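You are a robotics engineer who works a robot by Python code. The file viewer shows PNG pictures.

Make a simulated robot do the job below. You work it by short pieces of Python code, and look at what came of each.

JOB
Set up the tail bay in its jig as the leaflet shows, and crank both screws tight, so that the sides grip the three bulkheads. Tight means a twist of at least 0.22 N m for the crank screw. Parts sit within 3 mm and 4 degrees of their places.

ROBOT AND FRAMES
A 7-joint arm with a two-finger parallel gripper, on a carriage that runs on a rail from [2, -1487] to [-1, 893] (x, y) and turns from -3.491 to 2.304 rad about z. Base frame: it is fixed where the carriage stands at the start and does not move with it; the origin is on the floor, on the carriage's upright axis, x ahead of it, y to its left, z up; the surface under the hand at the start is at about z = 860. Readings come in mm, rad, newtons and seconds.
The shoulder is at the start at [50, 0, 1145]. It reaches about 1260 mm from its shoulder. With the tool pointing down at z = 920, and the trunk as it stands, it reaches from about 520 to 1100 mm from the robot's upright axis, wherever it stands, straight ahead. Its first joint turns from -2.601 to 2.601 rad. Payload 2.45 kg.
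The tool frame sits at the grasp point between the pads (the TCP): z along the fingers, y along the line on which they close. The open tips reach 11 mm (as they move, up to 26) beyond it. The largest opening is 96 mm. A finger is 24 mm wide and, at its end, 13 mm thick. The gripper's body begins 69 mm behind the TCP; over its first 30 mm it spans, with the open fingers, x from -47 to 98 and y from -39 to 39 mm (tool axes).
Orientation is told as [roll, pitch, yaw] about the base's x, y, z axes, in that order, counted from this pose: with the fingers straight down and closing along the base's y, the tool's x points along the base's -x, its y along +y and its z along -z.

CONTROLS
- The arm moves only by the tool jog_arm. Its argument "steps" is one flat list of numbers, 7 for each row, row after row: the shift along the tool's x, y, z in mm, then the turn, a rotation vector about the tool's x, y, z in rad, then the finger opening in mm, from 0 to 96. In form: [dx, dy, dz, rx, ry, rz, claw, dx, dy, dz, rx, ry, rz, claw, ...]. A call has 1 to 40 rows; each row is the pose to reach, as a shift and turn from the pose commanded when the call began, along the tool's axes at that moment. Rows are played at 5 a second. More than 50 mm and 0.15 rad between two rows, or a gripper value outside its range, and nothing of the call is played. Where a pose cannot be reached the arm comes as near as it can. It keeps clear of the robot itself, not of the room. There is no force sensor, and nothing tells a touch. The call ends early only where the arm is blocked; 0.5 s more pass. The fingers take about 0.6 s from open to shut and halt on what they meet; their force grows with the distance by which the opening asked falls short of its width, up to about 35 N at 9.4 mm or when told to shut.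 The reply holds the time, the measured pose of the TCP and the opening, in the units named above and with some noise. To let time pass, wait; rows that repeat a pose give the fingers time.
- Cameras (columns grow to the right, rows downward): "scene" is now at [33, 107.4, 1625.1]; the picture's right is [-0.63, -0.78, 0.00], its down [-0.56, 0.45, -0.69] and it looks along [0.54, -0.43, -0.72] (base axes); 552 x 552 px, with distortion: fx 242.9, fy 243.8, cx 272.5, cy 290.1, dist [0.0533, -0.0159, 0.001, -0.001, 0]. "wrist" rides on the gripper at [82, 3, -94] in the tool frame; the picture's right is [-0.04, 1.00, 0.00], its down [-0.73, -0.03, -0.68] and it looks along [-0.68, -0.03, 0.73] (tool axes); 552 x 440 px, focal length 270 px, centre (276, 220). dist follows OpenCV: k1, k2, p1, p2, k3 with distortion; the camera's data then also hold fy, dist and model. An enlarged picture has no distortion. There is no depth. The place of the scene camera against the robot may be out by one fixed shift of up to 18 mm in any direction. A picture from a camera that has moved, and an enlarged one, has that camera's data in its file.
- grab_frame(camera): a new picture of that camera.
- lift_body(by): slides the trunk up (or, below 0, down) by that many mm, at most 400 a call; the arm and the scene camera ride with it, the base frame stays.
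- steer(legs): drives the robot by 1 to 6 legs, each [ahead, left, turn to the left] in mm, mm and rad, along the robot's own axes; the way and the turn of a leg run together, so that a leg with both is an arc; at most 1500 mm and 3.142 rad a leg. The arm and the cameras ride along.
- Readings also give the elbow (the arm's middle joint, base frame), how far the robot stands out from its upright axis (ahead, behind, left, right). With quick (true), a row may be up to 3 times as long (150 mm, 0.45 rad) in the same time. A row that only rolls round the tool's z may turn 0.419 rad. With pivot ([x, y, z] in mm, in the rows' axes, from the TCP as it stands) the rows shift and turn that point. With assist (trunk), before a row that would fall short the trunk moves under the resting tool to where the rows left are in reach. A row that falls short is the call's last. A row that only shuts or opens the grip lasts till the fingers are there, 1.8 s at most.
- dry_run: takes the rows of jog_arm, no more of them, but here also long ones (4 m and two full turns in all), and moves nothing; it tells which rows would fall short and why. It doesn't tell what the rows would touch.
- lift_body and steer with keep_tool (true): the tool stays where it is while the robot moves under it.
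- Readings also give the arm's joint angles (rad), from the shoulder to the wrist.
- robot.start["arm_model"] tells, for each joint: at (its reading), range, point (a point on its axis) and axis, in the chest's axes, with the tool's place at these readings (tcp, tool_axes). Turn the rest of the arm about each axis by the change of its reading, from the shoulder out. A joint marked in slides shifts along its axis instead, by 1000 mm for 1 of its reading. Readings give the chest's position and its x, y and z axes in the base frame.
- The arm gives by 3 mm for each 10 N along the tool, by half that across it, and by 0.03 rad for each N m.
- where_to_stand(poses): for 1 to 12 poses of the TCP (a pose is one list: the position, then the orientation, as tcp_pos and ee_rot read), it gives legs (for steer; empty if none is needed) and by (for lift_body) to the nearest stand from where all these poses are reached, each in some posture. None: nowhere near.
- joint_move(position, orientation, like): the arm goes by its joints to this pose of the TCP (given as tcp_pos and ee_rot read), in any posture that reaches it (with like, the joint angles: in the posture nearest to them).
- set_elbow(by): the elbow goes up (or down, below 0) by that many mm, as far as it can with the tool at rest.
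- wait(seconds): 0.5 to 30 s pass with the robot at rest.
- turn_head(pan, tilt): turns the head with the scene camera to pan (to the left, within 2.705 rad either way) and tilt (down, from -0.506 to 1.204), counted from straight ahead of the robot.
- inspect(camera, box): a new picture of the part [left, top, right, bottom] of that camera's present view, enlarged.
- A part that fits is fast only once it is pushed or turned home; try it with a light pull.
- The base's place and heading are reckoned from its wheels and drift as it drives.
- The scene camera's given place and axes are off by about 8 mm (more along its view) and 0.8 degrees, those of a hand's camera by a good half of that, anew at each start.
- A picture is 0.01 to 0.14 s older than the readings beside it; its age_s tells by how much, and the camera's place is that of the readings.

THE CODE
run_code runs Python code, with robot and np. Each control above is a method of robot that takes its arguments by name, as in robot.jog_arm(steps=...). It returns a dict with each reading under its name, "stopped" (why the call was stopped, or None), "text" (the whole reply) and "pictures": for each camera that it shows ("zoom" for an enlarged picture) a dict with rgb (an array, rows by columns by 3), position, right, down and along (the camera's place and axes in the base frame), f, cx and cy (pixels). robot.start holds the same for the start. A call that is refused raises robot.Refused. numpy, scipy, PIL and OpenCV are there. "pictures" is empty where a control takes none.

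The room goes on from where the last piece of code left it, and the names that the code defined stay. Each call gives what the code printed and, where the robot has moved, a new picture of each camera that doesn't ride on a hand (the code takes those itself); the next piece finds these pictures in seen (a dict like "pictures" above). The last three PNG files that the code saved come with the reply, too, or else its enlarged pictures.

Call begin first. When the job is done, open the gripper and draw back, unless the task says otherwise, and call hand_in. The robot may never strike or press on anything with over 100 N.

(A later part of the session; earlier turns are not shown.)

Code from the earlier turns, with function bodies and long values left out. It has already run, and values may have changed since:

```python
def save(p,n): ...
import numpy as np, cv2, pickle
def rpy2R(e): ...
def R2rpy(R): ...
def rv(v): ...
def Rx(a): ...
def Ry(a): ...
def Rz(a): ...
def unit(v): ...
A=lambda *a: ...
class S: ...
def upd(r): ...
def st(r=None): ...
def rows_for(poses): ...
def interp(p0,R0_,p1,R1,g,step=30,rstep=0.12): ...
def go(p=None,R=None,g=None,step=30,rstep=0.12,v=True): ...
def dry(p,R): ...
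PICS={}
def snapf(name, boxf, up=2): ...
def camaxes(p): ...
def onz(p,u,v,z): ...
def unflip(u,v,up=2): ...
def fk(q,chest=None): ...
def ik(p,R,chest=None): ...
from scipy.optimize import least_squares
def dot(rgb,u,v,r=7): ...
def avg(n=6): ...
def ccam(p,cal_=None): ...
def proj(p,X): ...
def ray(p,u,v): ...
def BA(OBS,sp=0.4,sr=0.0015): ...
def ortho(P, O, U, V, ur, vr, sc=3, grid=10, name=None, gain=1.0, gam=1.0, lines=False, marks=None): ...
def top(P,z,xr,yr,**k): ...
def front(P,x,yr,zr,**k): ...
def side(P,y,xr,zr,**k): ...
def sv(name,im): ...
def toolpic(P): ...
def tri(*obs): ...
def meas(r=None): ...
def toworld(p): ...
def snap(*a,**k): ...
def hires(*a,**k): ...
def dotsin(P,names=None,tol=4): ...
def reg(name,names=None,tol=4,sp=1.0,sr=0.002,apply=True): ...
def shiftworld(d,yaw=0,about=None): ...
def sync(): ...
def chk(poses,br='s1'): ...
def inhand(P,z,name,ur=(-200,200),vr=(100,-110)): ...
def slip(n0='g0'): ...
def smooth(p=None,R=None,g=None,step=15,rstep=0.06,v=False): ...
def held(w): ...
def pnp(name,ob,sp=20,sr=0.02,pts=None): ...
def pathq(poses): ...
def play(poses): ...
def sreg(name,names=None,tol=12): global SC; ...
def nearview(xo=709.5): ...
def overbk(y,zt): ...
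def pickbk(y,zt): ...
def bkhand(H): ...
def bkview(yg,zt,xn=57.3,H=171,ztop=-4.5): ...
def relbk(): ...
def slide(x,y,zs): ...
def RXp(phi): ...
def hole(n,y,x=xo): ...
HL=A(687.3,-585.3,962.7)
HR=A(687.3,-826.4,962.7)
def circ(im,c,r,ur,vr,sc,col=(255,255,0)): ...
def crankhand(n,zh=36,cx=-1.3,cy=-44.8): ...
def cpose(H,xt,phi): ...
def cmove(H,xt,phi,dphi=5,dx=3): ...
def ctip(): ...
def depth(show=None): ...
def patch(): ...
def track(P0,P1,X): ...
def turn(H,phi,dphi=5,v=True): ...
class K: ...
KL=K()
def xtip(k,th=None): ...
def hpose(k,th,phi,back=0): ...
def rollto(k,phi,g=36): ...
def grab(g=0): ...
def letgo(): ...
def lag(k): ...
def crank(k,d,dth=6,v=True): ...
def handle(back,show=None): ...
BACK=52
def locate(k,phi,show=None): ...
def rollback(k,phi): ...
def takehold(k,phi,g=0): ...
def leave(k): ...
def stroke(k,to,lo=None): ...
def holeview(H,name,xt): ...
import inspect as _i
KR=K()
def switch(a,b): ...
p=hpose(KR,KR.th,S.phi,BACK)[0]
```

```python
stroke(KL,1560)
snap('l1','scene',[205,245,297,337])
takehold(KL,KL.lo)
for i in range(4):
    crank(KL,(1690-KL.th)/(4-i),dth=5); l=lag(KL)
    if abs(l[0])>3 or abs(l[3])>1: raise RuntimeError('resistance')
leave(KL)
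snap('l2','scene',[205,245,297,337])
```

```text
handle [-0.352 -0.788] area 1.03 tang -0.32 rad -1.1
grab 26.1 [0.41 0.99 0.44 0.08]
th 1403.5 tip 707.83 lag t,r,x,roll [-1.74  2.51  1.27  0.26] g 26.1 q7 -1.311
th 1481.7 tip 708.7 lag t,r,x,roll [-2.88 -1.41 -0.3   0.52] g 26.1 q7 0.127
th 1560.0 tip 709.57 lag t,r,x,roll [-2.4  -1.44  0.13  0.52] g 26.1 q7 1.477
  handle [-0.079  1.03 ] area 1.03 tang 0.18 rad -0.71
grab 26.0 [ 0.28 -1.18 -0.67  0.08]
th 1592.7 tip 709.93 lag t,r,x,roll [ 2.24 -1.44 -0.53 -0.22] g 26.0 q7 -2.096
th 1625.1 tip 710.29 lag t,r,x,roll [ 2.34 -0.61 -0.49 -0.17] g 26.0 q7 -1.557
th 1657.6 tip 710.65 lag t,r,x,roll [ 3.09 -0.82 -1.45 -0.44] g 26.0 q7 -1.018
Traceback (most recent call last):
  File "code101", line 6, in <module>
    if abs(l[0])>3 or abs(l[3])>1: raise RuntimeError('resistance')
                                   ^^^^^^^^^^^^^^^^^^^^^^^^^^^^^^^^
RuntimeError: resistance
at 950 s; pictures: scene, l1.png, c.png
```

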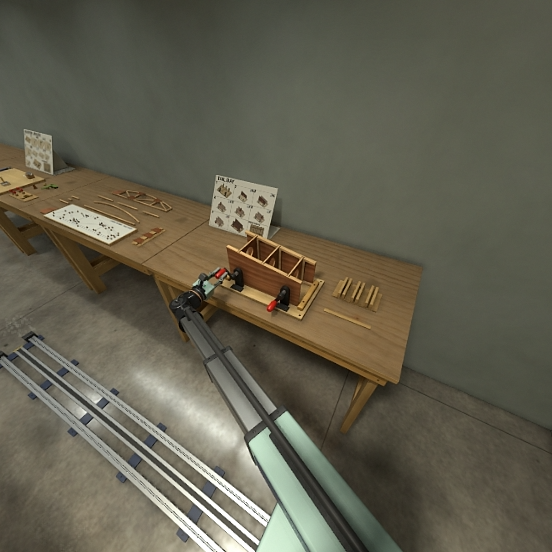

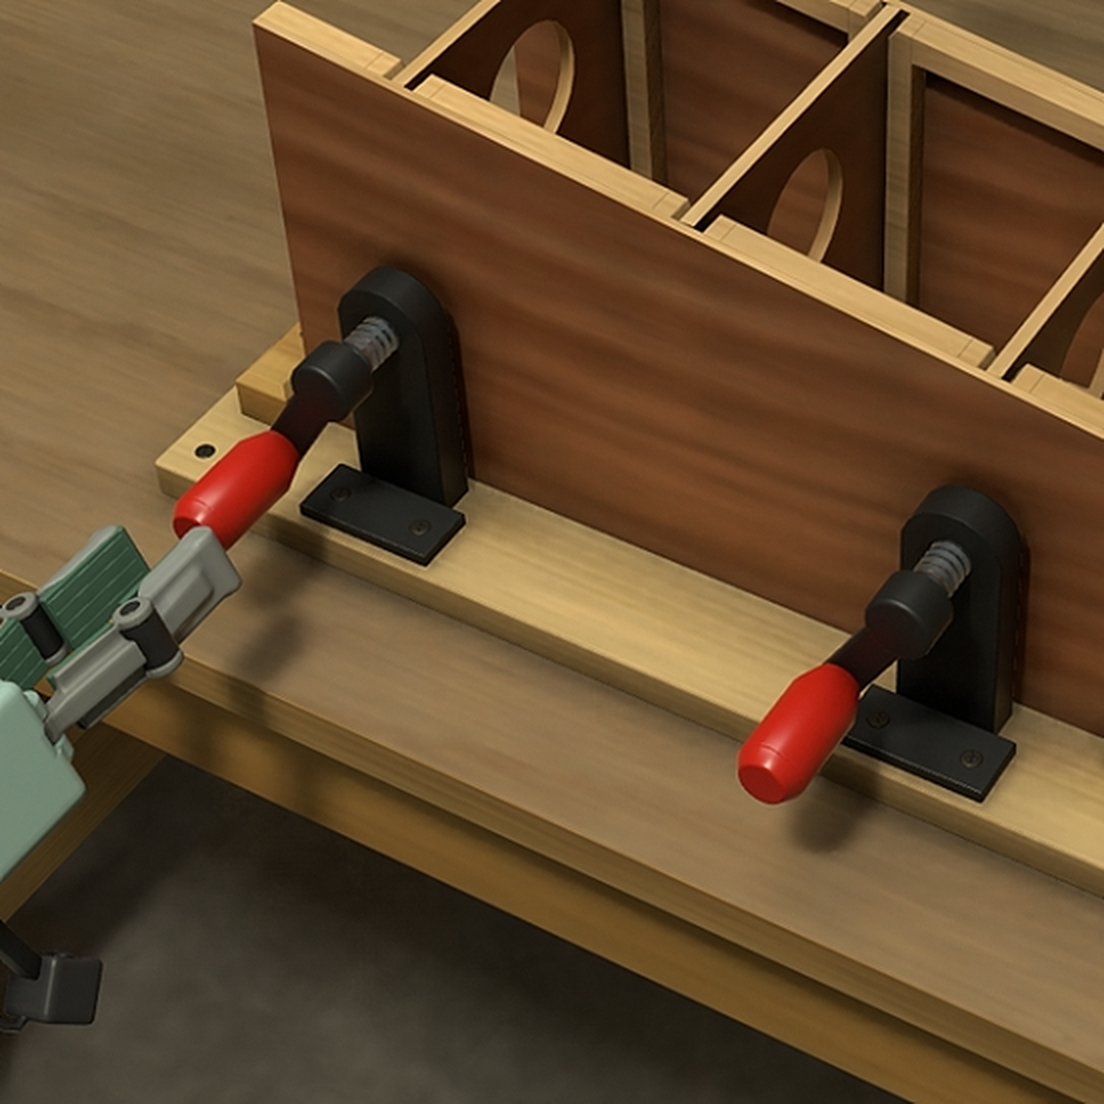

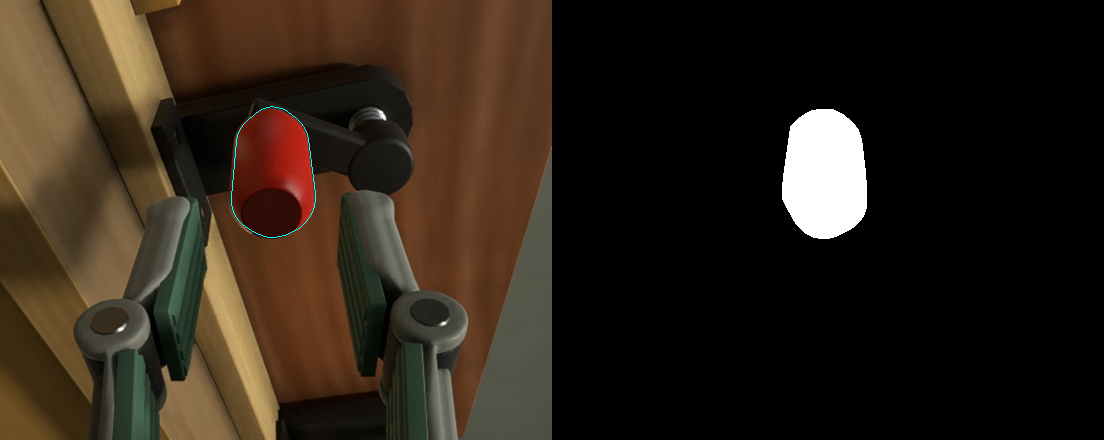

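```python
OFFL=A(0.5,-0.6,-0.2); OFFR=A(1.0,0.6,-1.0)
S.off=OFFL.copy()
crank(KL,1675-KL.th,dth=4)
crank(KL,15,dth=4)
snap('l2','scene',[205,245,297,337])
Pw=snap('w','wrist')
```

```text
th 1675.0 tip 710.84 lag t,r,x,roll [ 2.74  0.73 -0.94 -0.18] g 26.0 q7 -0.717
th 1690.0 tip 711.01 lag t,r,x,roll [ 1.71  1.   -0.31 -0.23] g 26.0 q7 -0.463
at 953 s; pictures: scene, l2.png, w.png
```

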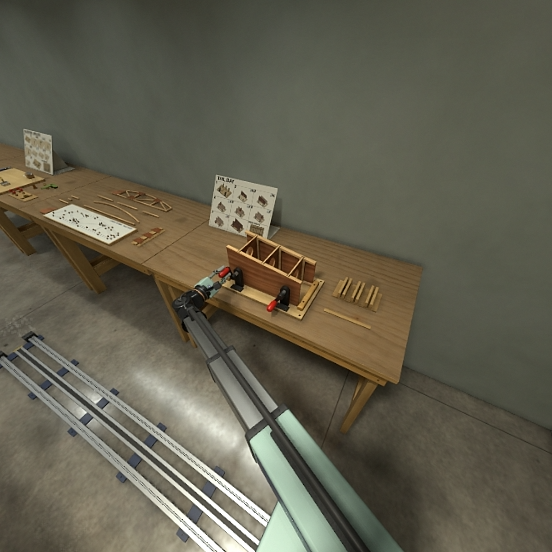

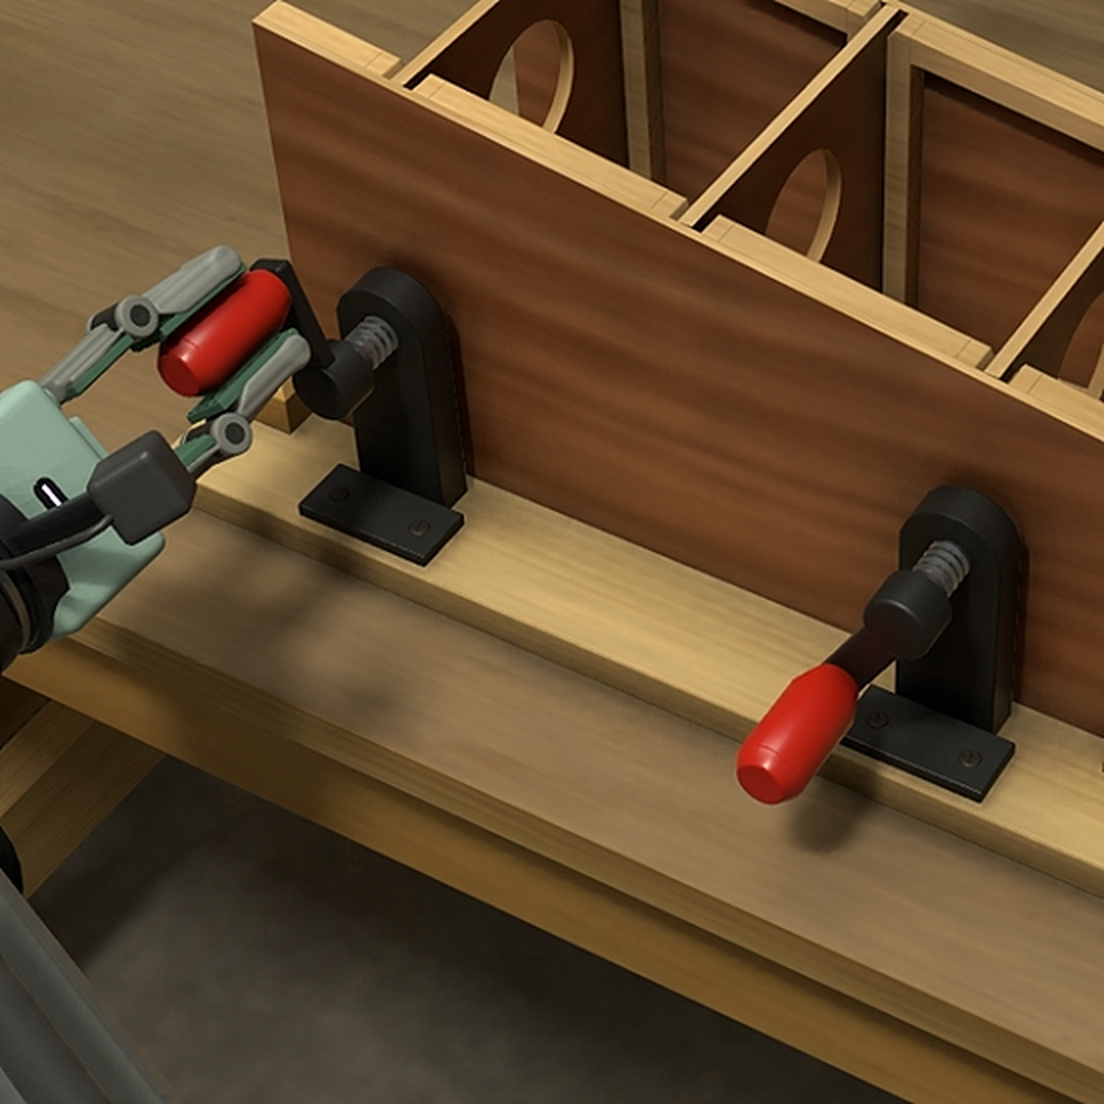

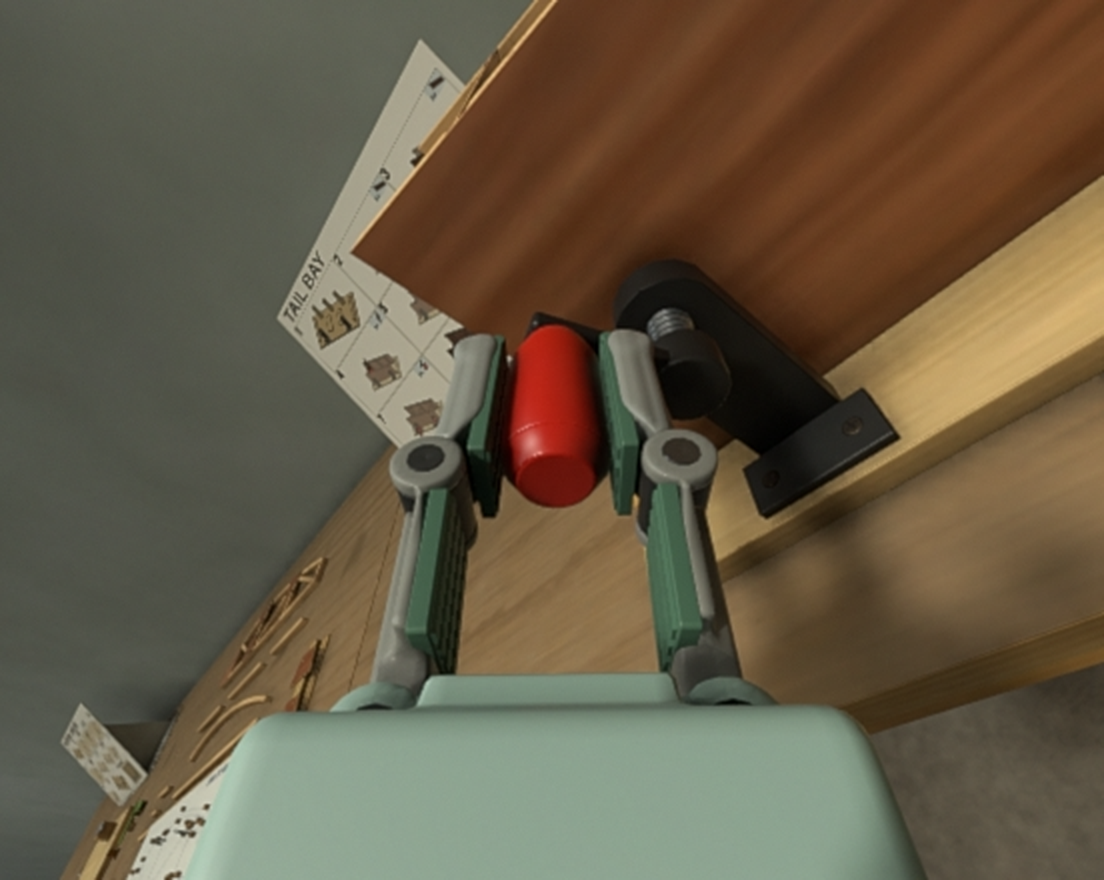

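```python
def shift(Pa,Pb,uv,h=22):
    a=cv2.cvtColor(Pa['rgb'],cv2.COLOR_RGB2GRAY).astype(np.float32); b=cv2.cvtColor(Pb['rgb'],cv2.COLOR_RGB2GRAY).astype(np.float32)
    a=cv2.GaussianBlur(a,(0,0),0.8); b=cv2.GaussianBlur(b,(0,0),0.8)
    u,v=int(round(uv[0])),int(round(uv[1])); t=a[max(v-h,0):v+h+1,max(u-h,0):u+h+1]; W=np.array([[1,0,max(u-h,0)],[0,1,max(v-h,0)]],np.float32)
    cc,W=cv2.findTransformECC(t,b,W,cv2.MOTION_TRANSLATION,(3,100,1e-5),None,1)
    return A(W[0,2]-max(u-h,0),W[1,2]-max(v-h,0))
Pa,Pb=PICS['l1'],PICS['l2']; print(Pa['rgb'].shape)
s=Pa['rgb'].shape[0]/1104
for n,uv in dict(foot=(420,527),foot2=(970,758),footc=(428,560),topL=(262,22),topL2=(430,90),topM=(720,228),topR=(1025,378),far=(900,25),bulkhole=(545,30),bot=(600,545),bot2=(750,600)).items():
    try: print(n,shift(Pa,Pb,np.array(uv)*s,h=int(22*s))/s)
    except Exception as e: print(n,'x')
for p in ([711,-560,1060],[711,-700,876]):
    print((proj(Pa,A(*p)[None]+[1,0,0])-proj(Pa,A(*p)[None]))/s)
print(S.last['robot x, y, heading'],S.last['chest axes'])
```

```text
(552, 552, 3)
foot [-1.18   0.133]
foot2 [-1.232  0.117]
footc [-1.063  0.197]
topL [-0.31  -0.716]
topL2 [-0.852 -0.493]
topM [-1.539  0.052]
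topR [-2.278  0.745]
far [-1.27   0.054]
bulkhole [-0.586 -0.455]
bot [-1.351 -2.427]
bot2 [-2.327 -2.238]
[[ 1.657 -1.431]]
[[ 1.35  -1.598]]
[3.6, -1334.8, -0.023] [[0.9997, -0.0242, -0.0002], [0.0242, 0.9997, 0.0002], [0.0001, -0.0003, 1.0]]
at 953 s; pictures: none, as the robot has not moved
```

```python
for i in range(3): crank(KL,14,dth=4)
leave(KL)
snap('l3','scene',[205,245,297,337],sv=False)
S.off=OFFR.copy(); 
S.off=OFFL.copy(); rollback(KL,0); S.off=OFFR.copy()
switch(KL,KR)
takehold(KR,KR.lo)
for i in range(6):
    crank(KR,(1732-KR.th)/(6-i),dth=5); l=lag(KR)
    if l[0]<-3.5 or l[3]<-1: raise RuntimeError('resistance')
snap('l4','scene',[205,245,297,337])
snap('r4','scene',[235,255,327,347])
```

```text
th 1704.0 tip 711.17 lag t,r,x,roll [ 0.2  -0.27 -0.07 -0.31] g 26.0 q7 -0.22
th 1718.0 tip 711.32 lag t,r,x,roll [ 1.55  0.56  0.08 -0.27] g 26.0 q7 0.031
th 1732.0 tip 711.48 lag t,r,x,roll [ 0.12  0.69  0.02 -0.29] g 26.0 q7 0.278
  handle [0.675 0.148] area 1.0 tang 0.47 rad -0.51
  handle [0.463 0.188] area 1.02 tang 0.36 rad 0.31
grab 25.7 [ 1.92 -1.09 -1.    0.13]
th 1589.5 tip 709.92 lag t,r,x,roll [ 2.52 -0.86  0.08 -0.12] g 25.7 q7 -2.14
th 1618.0 tip 710.23 lag t,r,x,roll [ 2.19  1.05 -0.93 -0.25] g 25.7 q7 -1.681
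th 1646.5 tip 710.55 lag t,r,x,roll [ 1.19  1.   -1.05 -0.3 ] g 25.7 q7 -1.213
th 1675.0 tip 710.87 lag t,r,x,roll [ 1.53  1.82  0.43 -0.3 ] g 25.7 q7 -0.737
th 1703.5 tip 711.18 lag t,r,x,roll [ 1.74  1.91 -1.58 -0.09] g 25.7 q7 -0.236
th 1732.0 tip 711.5 lag t,r,x,roll [ 1.08  2.04 -0.2  -0.5 ] g 25.7 q7 0.272
at 983 s; pictures: scene, c.png, l4.png, r4.png
```

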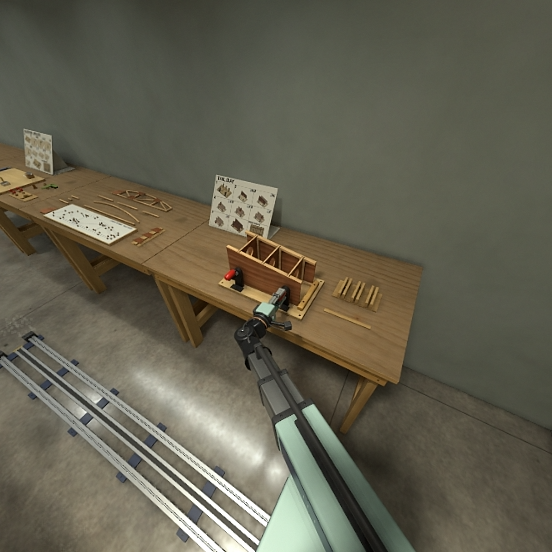

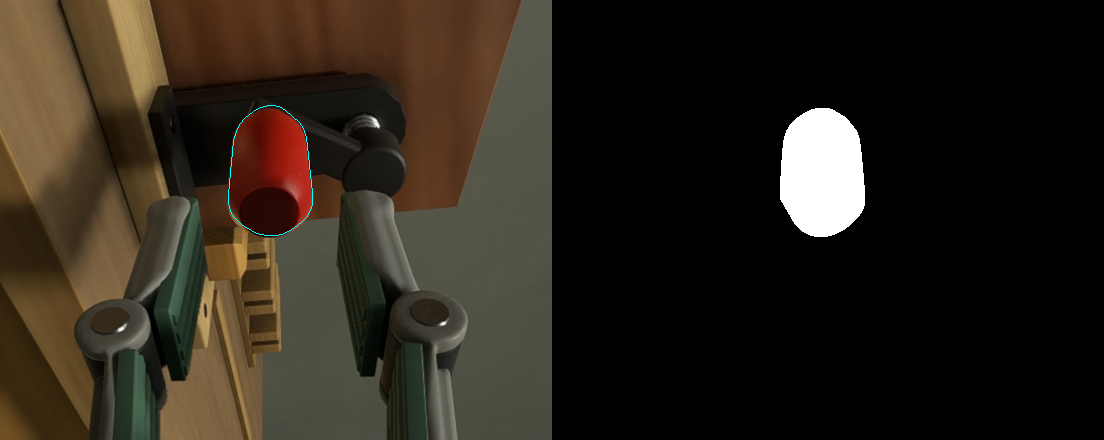

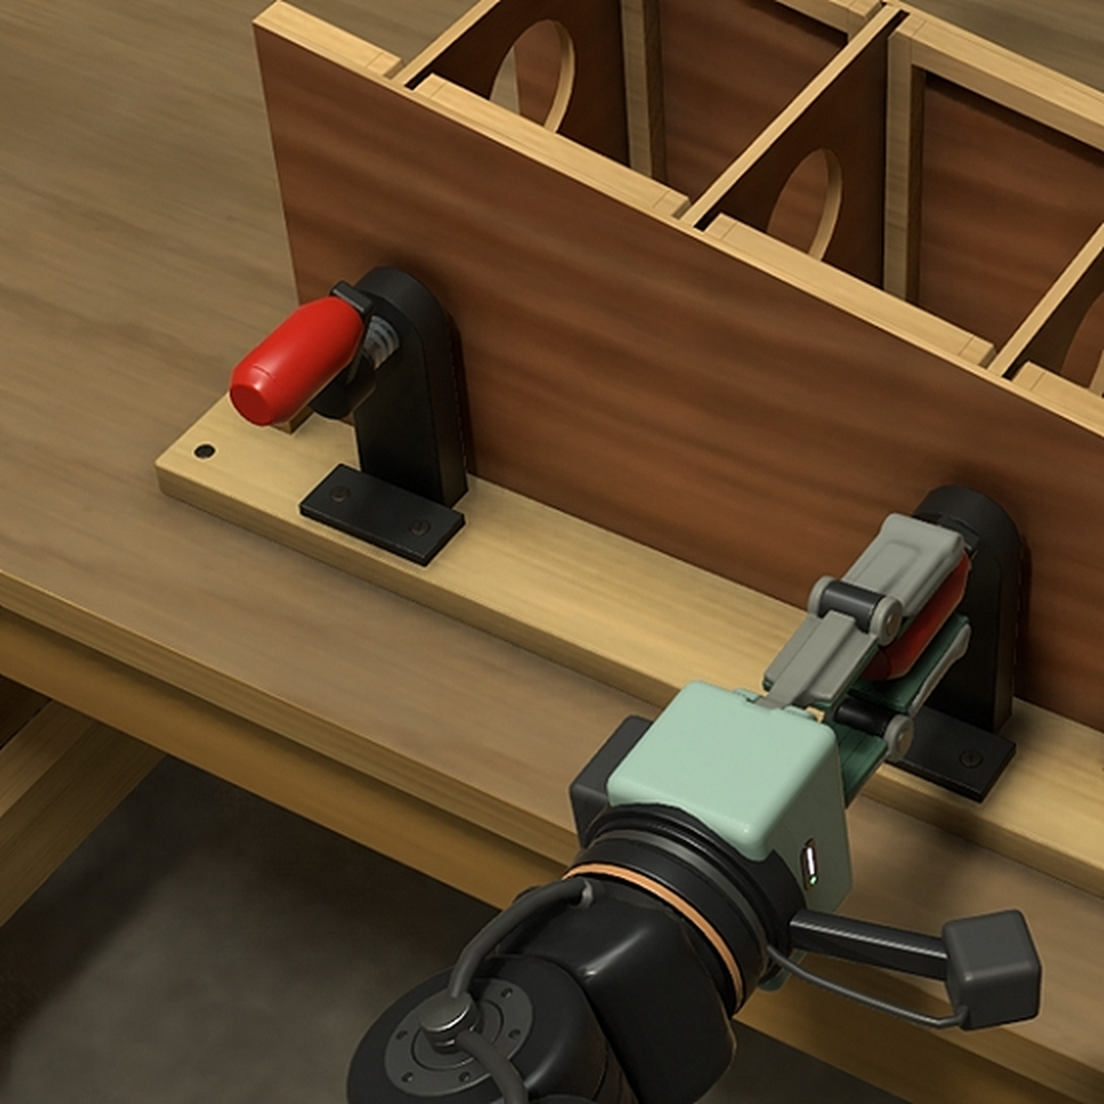

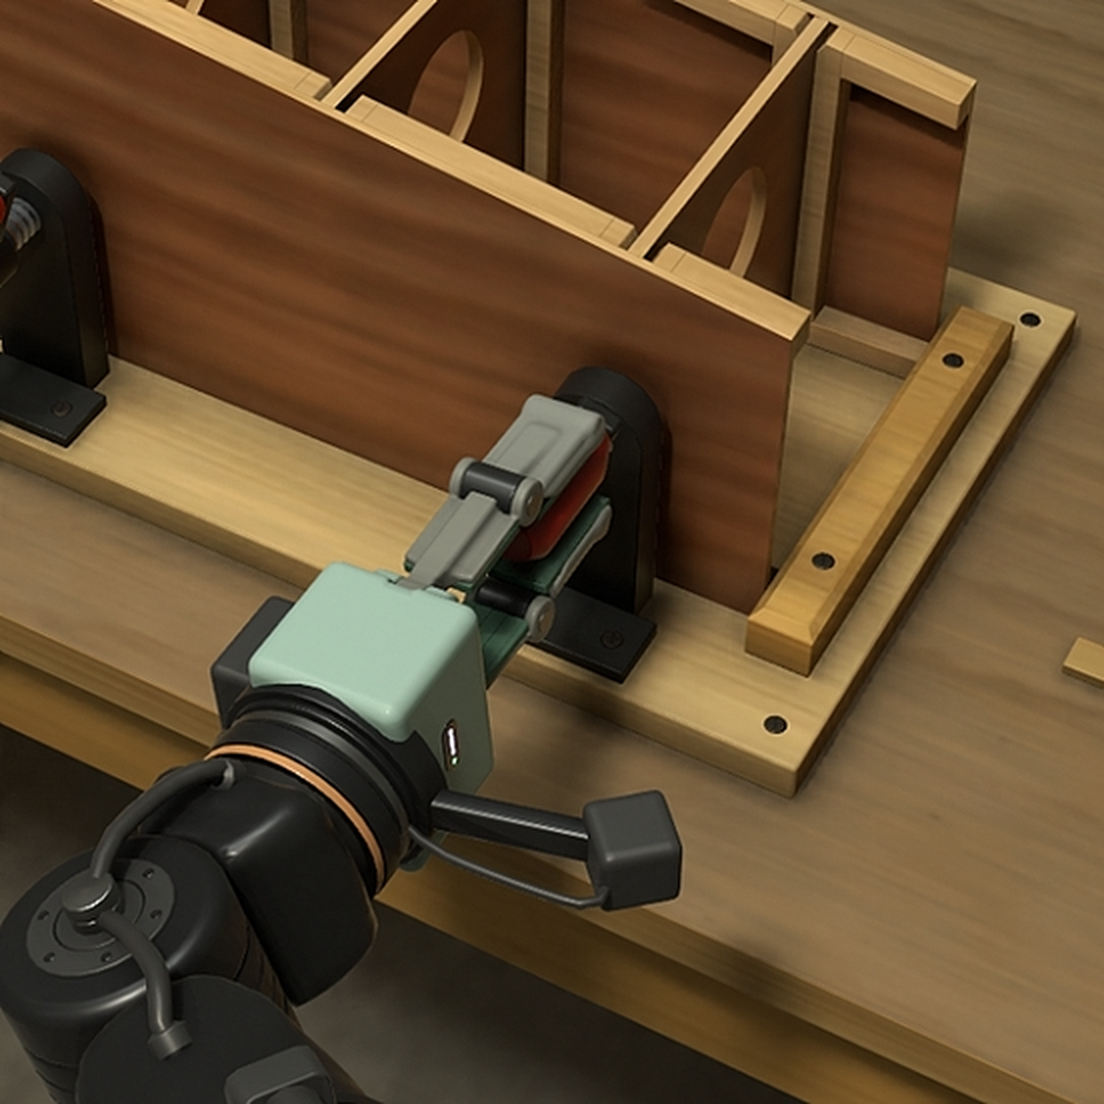

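```python
L=[];Q=[]
for i in range(12):
    upd(robot.wait(seconds=0.5)); L.append(lag(KR)); Q.append(S.last['joint angles'])
L=np.array(L);Q=np.array(Q); print(L); print(L.mean(0),L.std(0)); print(Q.mean(0),Q.std(0)*1000)
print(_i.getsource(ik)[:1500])
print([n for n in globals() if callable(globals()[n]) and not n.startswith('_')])
Pw=snap('w','wrist')
```

```text
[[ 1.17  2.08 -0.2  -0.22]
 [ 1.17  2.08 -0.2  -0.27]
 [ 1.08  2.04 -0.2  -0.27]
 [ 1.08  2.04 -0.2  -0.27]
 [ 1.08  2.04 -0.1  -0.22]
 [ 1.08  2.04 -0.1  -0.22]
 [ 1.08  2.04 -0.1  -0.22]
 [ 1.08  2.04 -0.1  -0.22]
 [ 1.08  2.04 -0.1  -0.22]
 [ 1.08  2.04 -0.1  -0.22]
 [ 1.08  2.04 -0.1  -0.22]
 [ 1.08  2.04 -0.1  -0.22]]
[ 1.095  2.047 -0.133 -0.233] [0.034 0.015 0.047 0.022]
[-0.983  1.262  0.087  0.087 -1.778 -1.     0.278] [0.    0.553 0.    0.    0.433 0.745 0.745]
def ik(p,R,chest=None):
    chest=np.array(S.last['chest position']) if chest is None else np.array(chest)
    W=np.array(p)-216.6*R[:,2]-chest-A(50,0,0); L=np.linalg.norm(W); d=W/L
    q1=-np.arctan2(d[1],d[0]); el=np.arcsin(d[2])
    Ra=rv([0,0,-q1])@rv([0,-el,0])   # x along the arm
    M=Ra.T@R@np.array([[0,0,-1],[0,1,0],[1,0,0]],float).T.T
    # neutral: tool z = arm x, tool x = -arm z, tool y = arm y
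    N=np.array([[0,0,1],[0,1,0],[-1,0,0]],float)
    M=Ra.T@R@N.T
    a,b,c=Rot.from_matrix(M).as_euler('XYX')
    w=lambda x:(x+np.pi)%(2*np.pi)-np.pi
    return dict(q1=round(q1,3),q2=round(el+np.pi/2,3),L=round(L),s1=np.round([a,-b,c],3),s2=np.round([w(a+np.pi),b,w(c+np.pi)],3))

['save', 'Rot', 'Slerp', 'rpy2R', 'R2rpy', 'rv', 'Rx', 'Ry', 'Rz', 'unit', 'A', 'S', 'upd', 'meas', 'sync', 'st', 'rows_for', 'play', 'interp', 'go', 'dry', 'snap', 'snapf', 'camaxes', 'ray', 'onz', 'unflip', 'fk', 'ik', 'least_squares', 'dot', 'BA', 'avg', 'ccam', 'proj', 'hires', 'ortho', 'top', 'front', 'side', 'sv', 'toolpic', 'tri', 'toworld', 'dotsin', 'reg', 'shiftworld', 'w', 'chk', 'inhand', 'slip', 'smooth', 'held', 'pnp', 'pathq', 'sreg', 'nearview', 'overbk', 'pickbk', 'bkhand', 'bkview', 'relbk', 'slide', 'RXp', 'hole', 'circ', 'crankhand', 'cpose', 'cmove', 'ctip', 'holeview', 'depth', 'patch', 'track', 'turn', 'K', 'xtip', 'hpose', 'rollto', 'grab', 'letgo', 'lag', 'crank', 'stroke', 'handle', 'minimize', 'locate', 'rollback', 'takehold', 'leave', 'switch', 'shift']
at 989 s; pictures: scene, w.png
```

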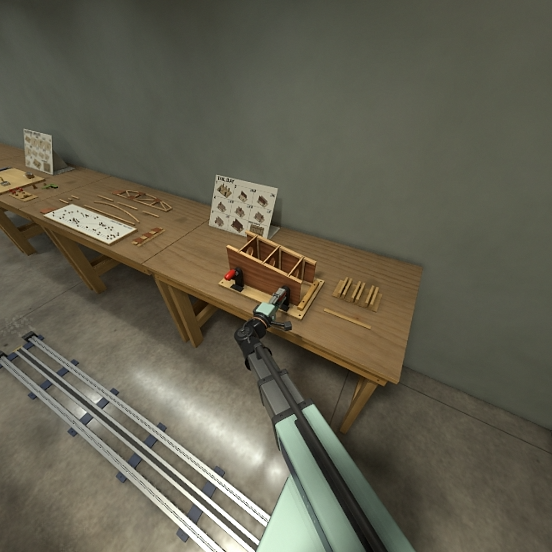

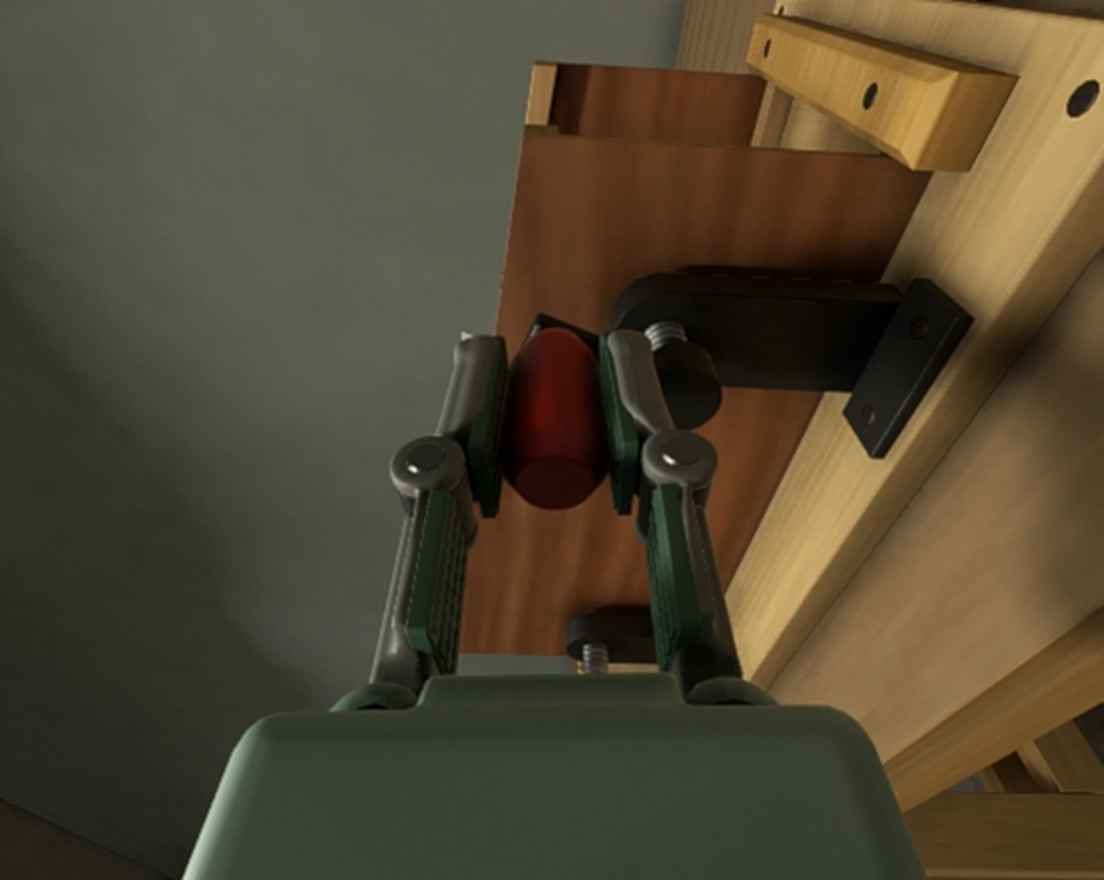

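```python
LOG={}
def creep(k,to,name,d=2.0,lim=0.7,base=None):
    log=LOG.setdefault(name,[])
    while k.th<to-0.1 and S.phi+d<=231:
        crank(k,d,v=False); l=lag(k); T=-(0.3*l[0]+0.58*l[3]); log.append([k.th,*l,T,S.last['gripper_width']])
        a=np.array(log)[:,5]
        b=base if base is not None else (np.median(a[-22:-3]) if len(a)>6 else -0.2)
        if a[-2:].mean()-b>lim or a[-1]-b>lim+0.35:
            print('stop: twist',round(a[-2:].mean()-b,2),'base',round(b,2)); return True
    return False
def plot(name):
    a=np.array(LOG[name]); im=np.full((600,1100,3),255,np.uint8); X=lambda t:int(50+(t-a[0,0])/max(a[-1,0]-a[0,0],1)*1000)
    for y in range(-4,5):
        cv2.line(im,(40,300-60*y),(1090,300-60*y),(200,200,200)); cv2.putText(im,str(y),(5,305-60*y),0,0.5,(0,0,0))
    for t in range(int(a[0,0])//10*10+10,int(a[-1,0])+1,10):
        cv2.line(im,(X(t),20),(X(t),560),(225,225,225)); cv2.putText(im,str(t),(X(t)-18,585),0,0.4,(0,0,0))
    for c,col,sc in ((1,(0,0,255),1),(2,(0,170,0),1),(4,(200,0,200),2),(5,(255,0,0),2)):
        cv2.polylines(im,[np.array([[X(r[0]),int(300-60*sc*r[c])] for r in a],np.int32)],False,col,2 if c==5 else 1)
    cv2.putText(im,'blue t, green r, magenta 2*roll, red 2*T',(60,15),0,0.5,(0,0,0)); sv('plot',im)
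print(creep(KR,1830,'R1'),KR.th,S.phi); print(np.round(np.array(LOG['R1'])[-8:],2)); plot('R1')
snap('r5','scene',[235,255,327,347])
```

```text
stop: twist 0.76 base -0.2
True 1742.0 94.94424690747644
[[1734.     -0.41    2.67    0.08   -0.5     0.41   25.7 ]
 [1736.     -0.08    1.27   -0.84   -0.32    0.21   25.7 ]
 [1738.     -0.59    1.49    0.03   -0.43    0.43   25.7 ]
 [1740.     -0.36    2.63   -0.09   -0.48    0.39   25.7 ]
 [1742.     -1.09    2.58   -0.71   -0.7     0.73   25.7 ]]
at 992 s; pictures: scene, plot.png, r5.png
```

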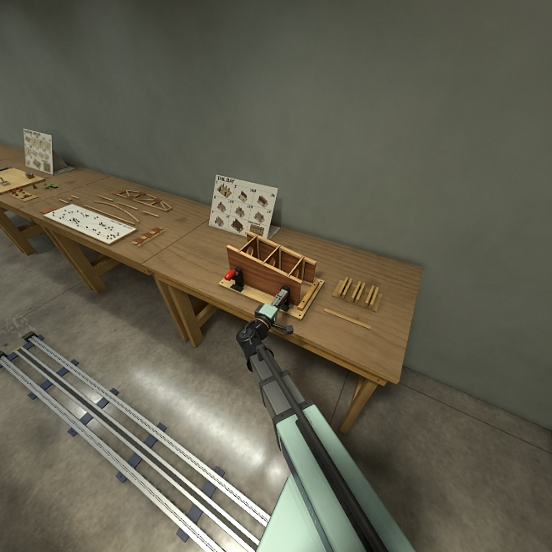

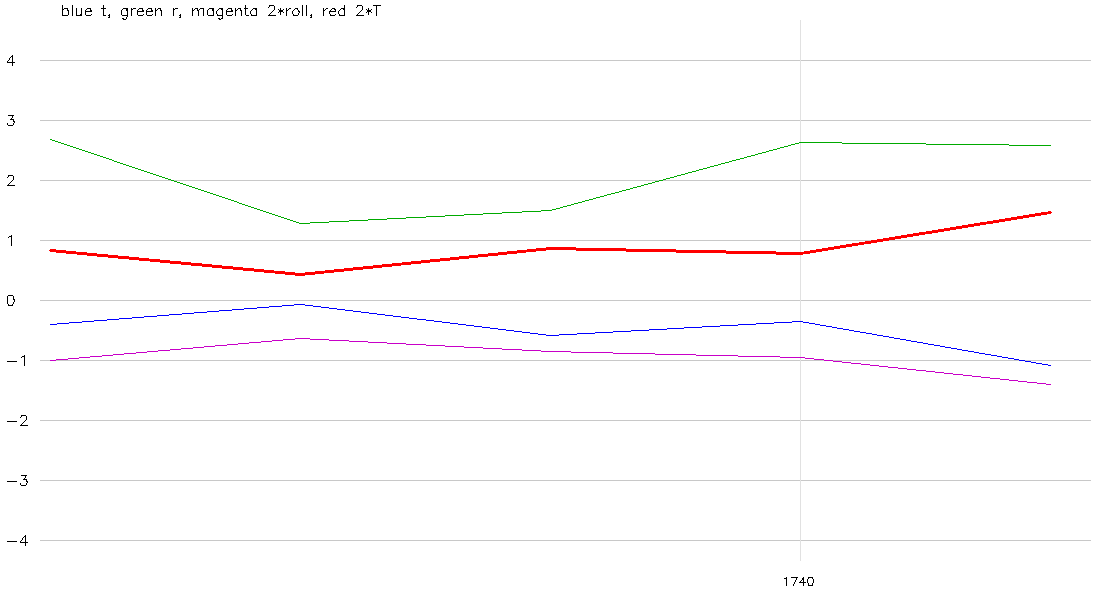

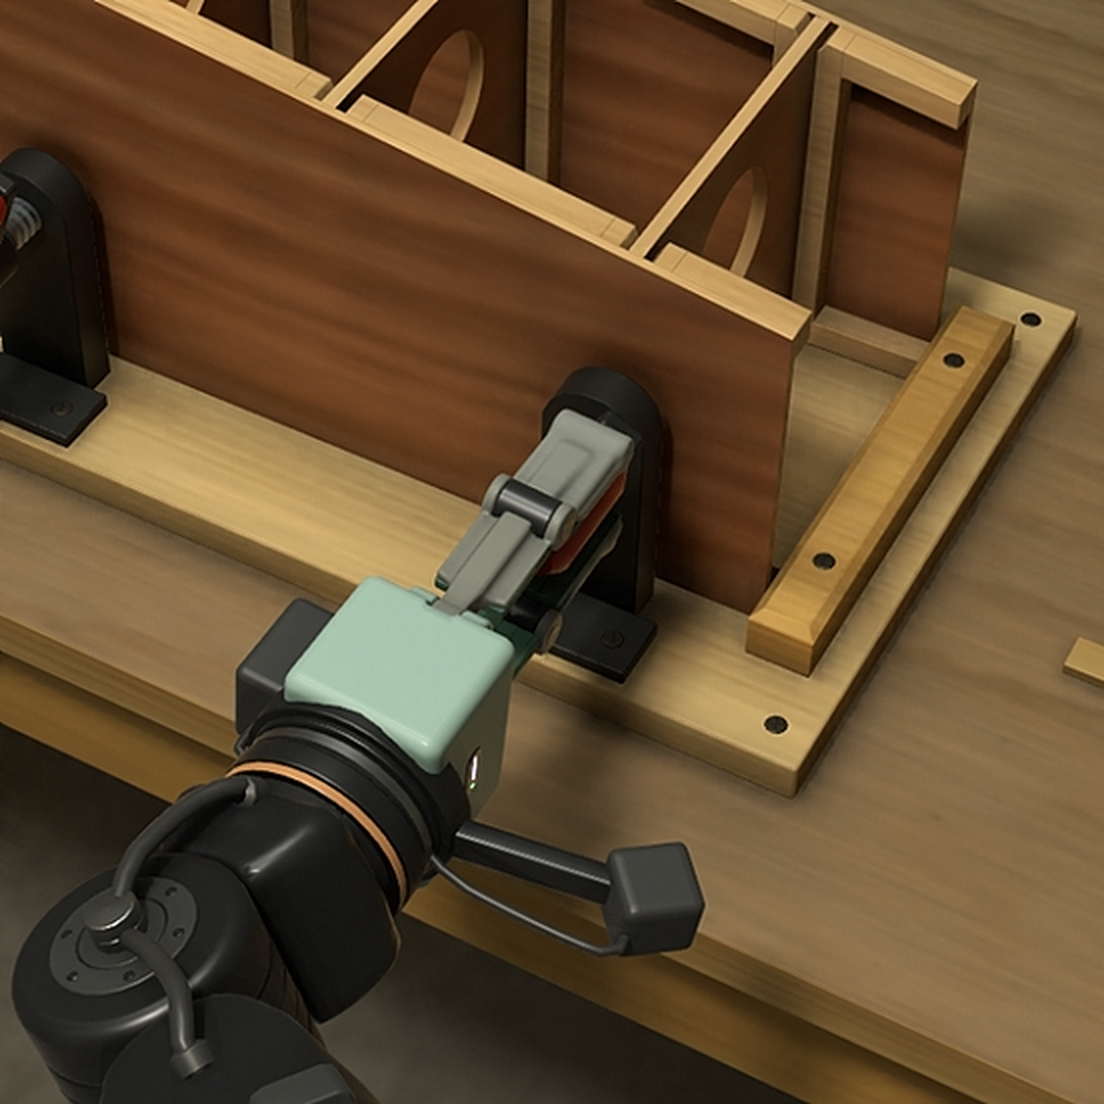

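```python
for i in range(3):
    upd(robot.wait(seconds=0.5)); print(lag(KR))
def creep(k,to,name,d=2.0,lim=0.7,base=None):
    log=LOG.setdefault(name,[])
    while k.th<to-0.1 and S.phi+d<=231:
        crank(k,d,v=False); upd(robot.wait(seconds=0.5)); l=lag(k); T=-(0.3*l[0]+0.58*l[3]); log.append([k.th,*l,T,S.last['gripper_width']])
        a=np.array(log)[:,5]
        b=base if base is not None else (np.median(a[-22:-3]) if len(a)>6 else 0.3)
        if (len(a)>1 and a[-2:].mean()-b>lim) or a[-1]-b>lim+0.35:
            print('stop: twist',round(a[-2:].mean()-b,2),'base',round(b,2)); return True
    return False
print(creep(KR,1800,'R2'),KR.th,S.phi); print(np.round(np.array(LOG['R2'])[-8:],2)); plot('R2')
snap('r6','scene',[235,255,327,347])
```

```text
[-1.09  2.58 -0.71 -0.53]
[-1.09  2.58 -0.71 -0.53]
[-1.09  2.58 -0.71 -0.53]
stop: twist 0.86 base 0.44
True 1770.0 122.94424690747644
[[1756.     -0.39    1.61    0.93   -0.61    0.47   25.7 ]
 [1758.     -0.59    1.22   -0.69   -0.43    0.43   25.7 ]
 [1760.     -0.4     1.61   -0.01   -0.48    0.4    25.7 ]
 [1762.     -2.49    1.16    0.27   -0.65    1.12   25.7 ]
 [1764.     -1.23    2.79   -0.36   -0.59    0.71   25.7 ]
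 [1766.     -1.63    2.1    -0.38   -0.53    0.8    25.7 ]
 [1768.     -2.16    1.55   -0.4    -0.75    1.08   25.7 ]
 [1770.     -3.43    1.47   -0.42   -0.86    1.53   26.  ]]
at 1009 s; pictures: scene, plot.png, r6.png
```

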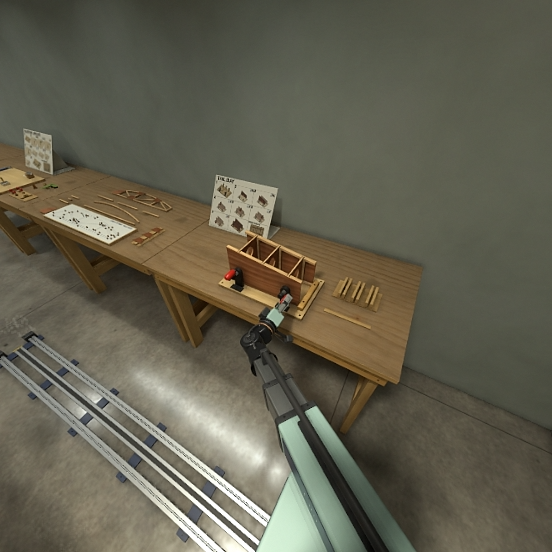

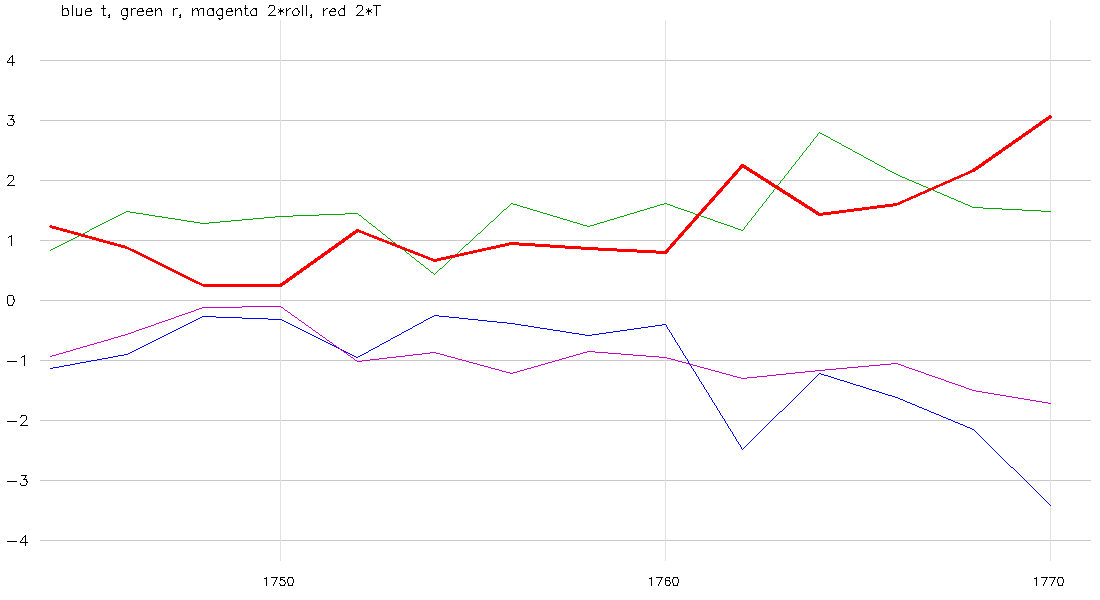

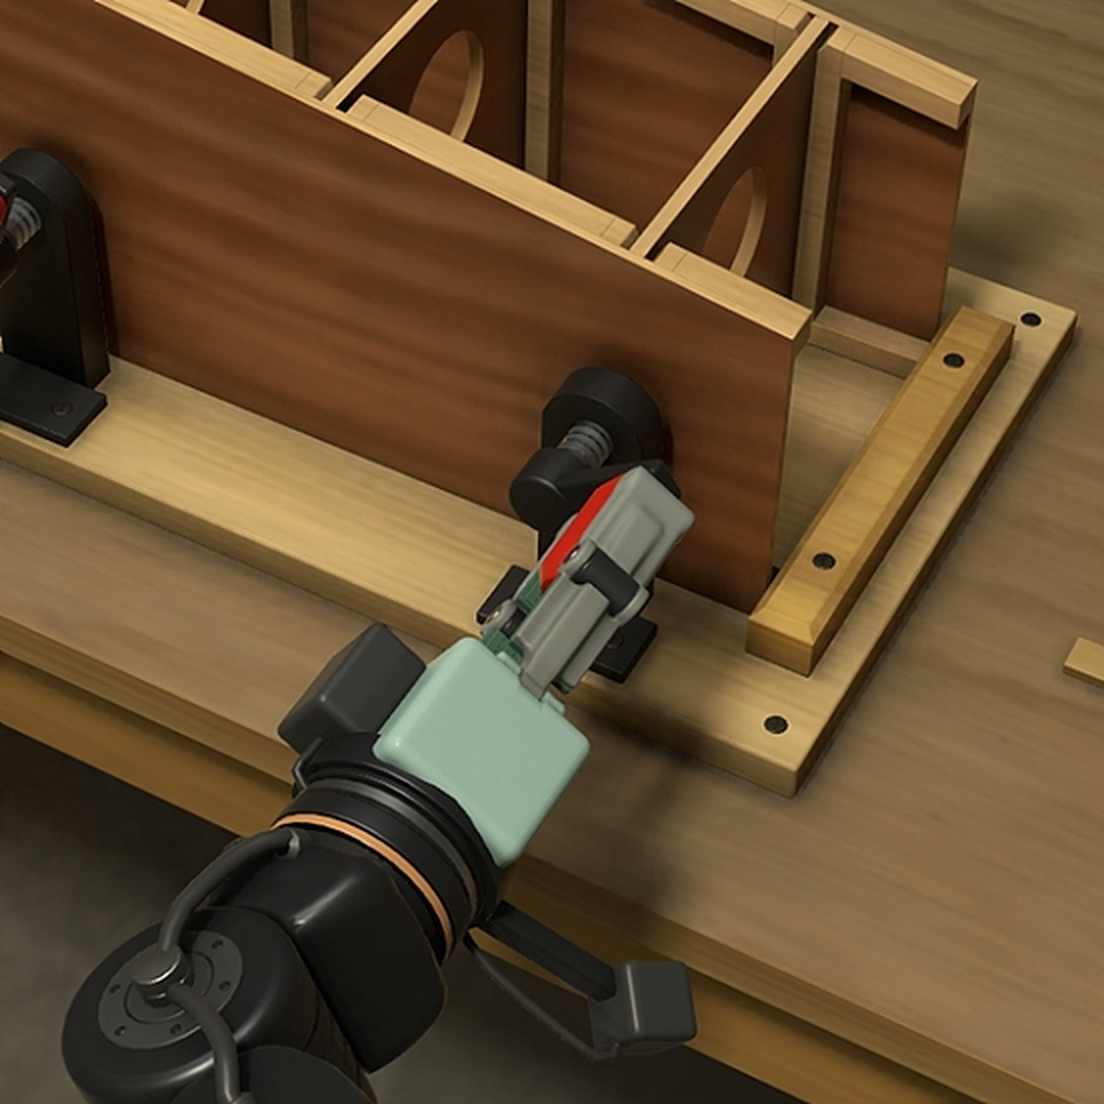

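```python
def spring(k,tag):
    box=[235,255,327,347] if k is KR else [205,245,297,337]
    a=snap(tag+'wa','wrist',sv=False); sa=snap(tag+'sa','scene',box,sv=False); l0=lag(k)
    letgo(); upd(robot.wait(seconds=0.5))
    b=snap(tag+'wb','wrist',sv=False); sb=snap(tag+'sb','scene',box,sv=False); l1=lag(k)
    print('held',l0,'free',l1)
    sv('spr_w',np.hstack([a['rgb'],b['rgb']])); sv('spr_s',np.hstack([sa['rgb'],sb['rgb']]))
spring(KR,'R1')
```

```text
held [-3.43  1.47 -0.42 -0.86] free [-2.03  2.28 -0.52  0.06]
at 1011 s; pictures: scene, spr_w.png, spr_s.png
```

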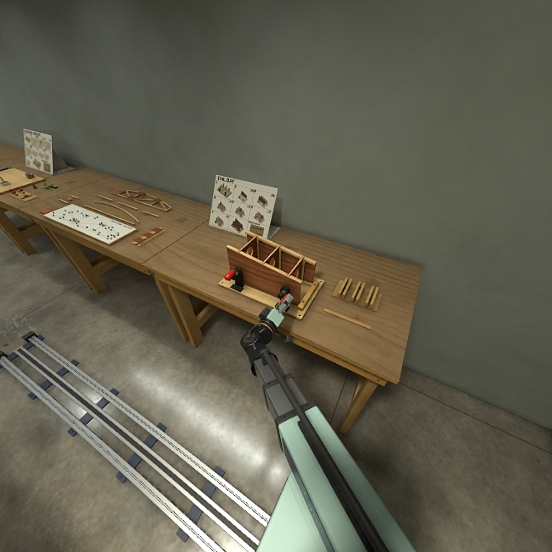

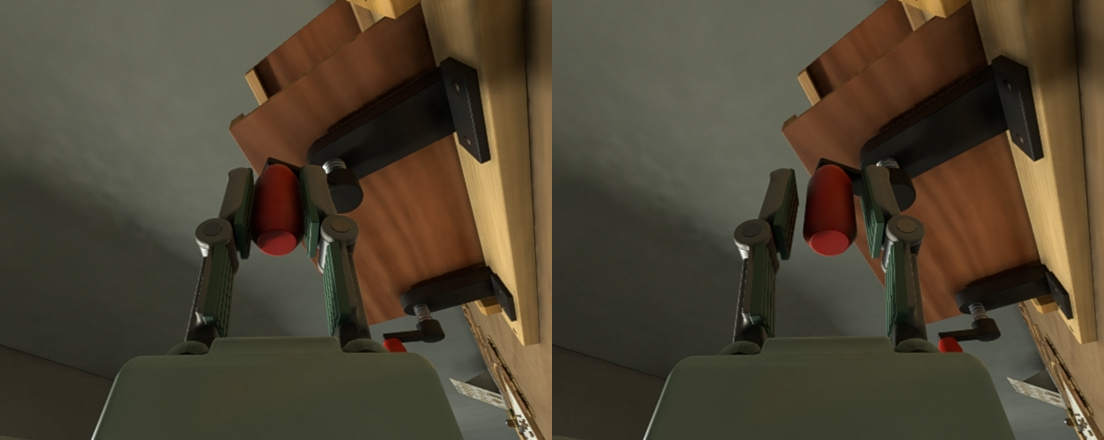

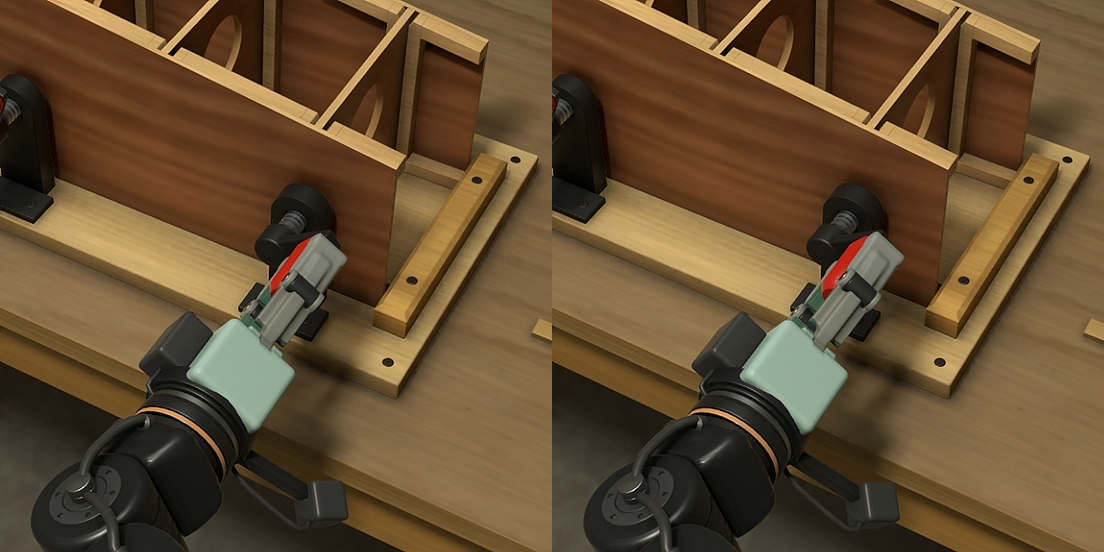

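```python
def depthpt(P,uv):
    o=np.array(P['position']); d=np.array(P['along'])+(uv[0]+.5-P['cx'])/P['f']*np.array(P['right'])+(uv[1]+.5-P['cy'])/P['f']*np.array(P['down'])
    best=3000.
    boxes=[((712,-887,876),(872,-525,1040)),((640,-930,860),(940,-480,876)),((591,-1200,800),(1300,2500,860))]
    for H in (HL,HR): boxes+=[((687,H[1]-21,876),(703,H[1]+21,982)),((660,H[1]-32,876),(690,H[1]+32,880))]
    for lo,hi in boxes:
        t1=(np.array(lo)-o)/d; t2=(np.array(hi)-o)/d; a=np.minimum(t1,t2).max(); b=np.maximum(t1,t2).min()
        if a<b and a>0: best=min(best,a)
    return o+best*d,best
def relpose(Pa,Pb,k,show=None):
    ga=cv2.cvtColor(Pa['rgb'],cv2.COLOR_RGB2GRAY); gb=cv2.cvtColor(Pb['rgb'],cv2.COLOR_RGB2GRAY)
    m=np.full(ga.shape,255,np.uint8); m[145:,165:390]=0; m[330:,70:480]=0; m[:8]=0; m[-8:]=0; m[:,:8]=0; m[:,-8:]=0
    pts=cv2.goodFeaturesToTrack(cv2.GaussianBlur(ga,(0,0),1),120,0.02,8,mask=m,blockSize=5)
    gbn=np.clip(gb*(ga.mean()/gb.mean()),0,255).astype(np.uint8)
    q,ok,_=cv2.calcOpticalFlowPyrLK(ga,gbn,pts,None,winSize=(13,13),maxLevel=2); pts=pts[ok[:,0]==1,0]; q=q[ok[:,0]==1,0]
    X=np.array([depthpt(Pa,u)[0] for u in pts]); tcp=S.p
    def res(x):
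        Y=(X-tcp-x[:3])@rv(np.radians(x[3:]))+tcp
        return (proj(Pa,Y)-proj(Pa,X)-(q-pts)).ravel()
    s=least_squares(res,np.zeros(6),loss='cauchy',f_scale=0.15); x=s.x; e=np.linalg.norm(res(x).reshape(-1,2),axis=1)
    t=x[:3]@(Rx(k.th)@A(0,0,-1)); r=x[:3]@(Rx(k.th)@A(0,-1,0))
    print('n',len(X),'med err',round(float(np.median(e)),2),'t',round(t,2),'r',round(r,2),'x',round(x[0],2),'rot',np.round(x[3:],2),'twist',round(0.3*t+0.58*x[3],2))
    return x
relpose(PICS['R1wa'],PICS['R1wb'],KR)
p,R=hpose(KR,KR.th,S.phi,BACK); smooth(p,R,g=38,step=14)
rollback(KR,0); locate(KR,0,'c'); print(KR.th)
hires('base1',k=3,box=[205,220,335,350])
```

```text
n 64 med err 0.23 t 0.41 r 0.52 x -0.61 rot [ 0.86 -0.02  0.02] twist 0.62
  handle [ 2.705 -2.261] area 1.0 tang -3.62 rad -0.87
  handle [-0.111 -1.18 ] area 1.0 tang -0.75 rad -1.28
1764.4579675111993
at 1017 s; pictures: scene, c.png
```

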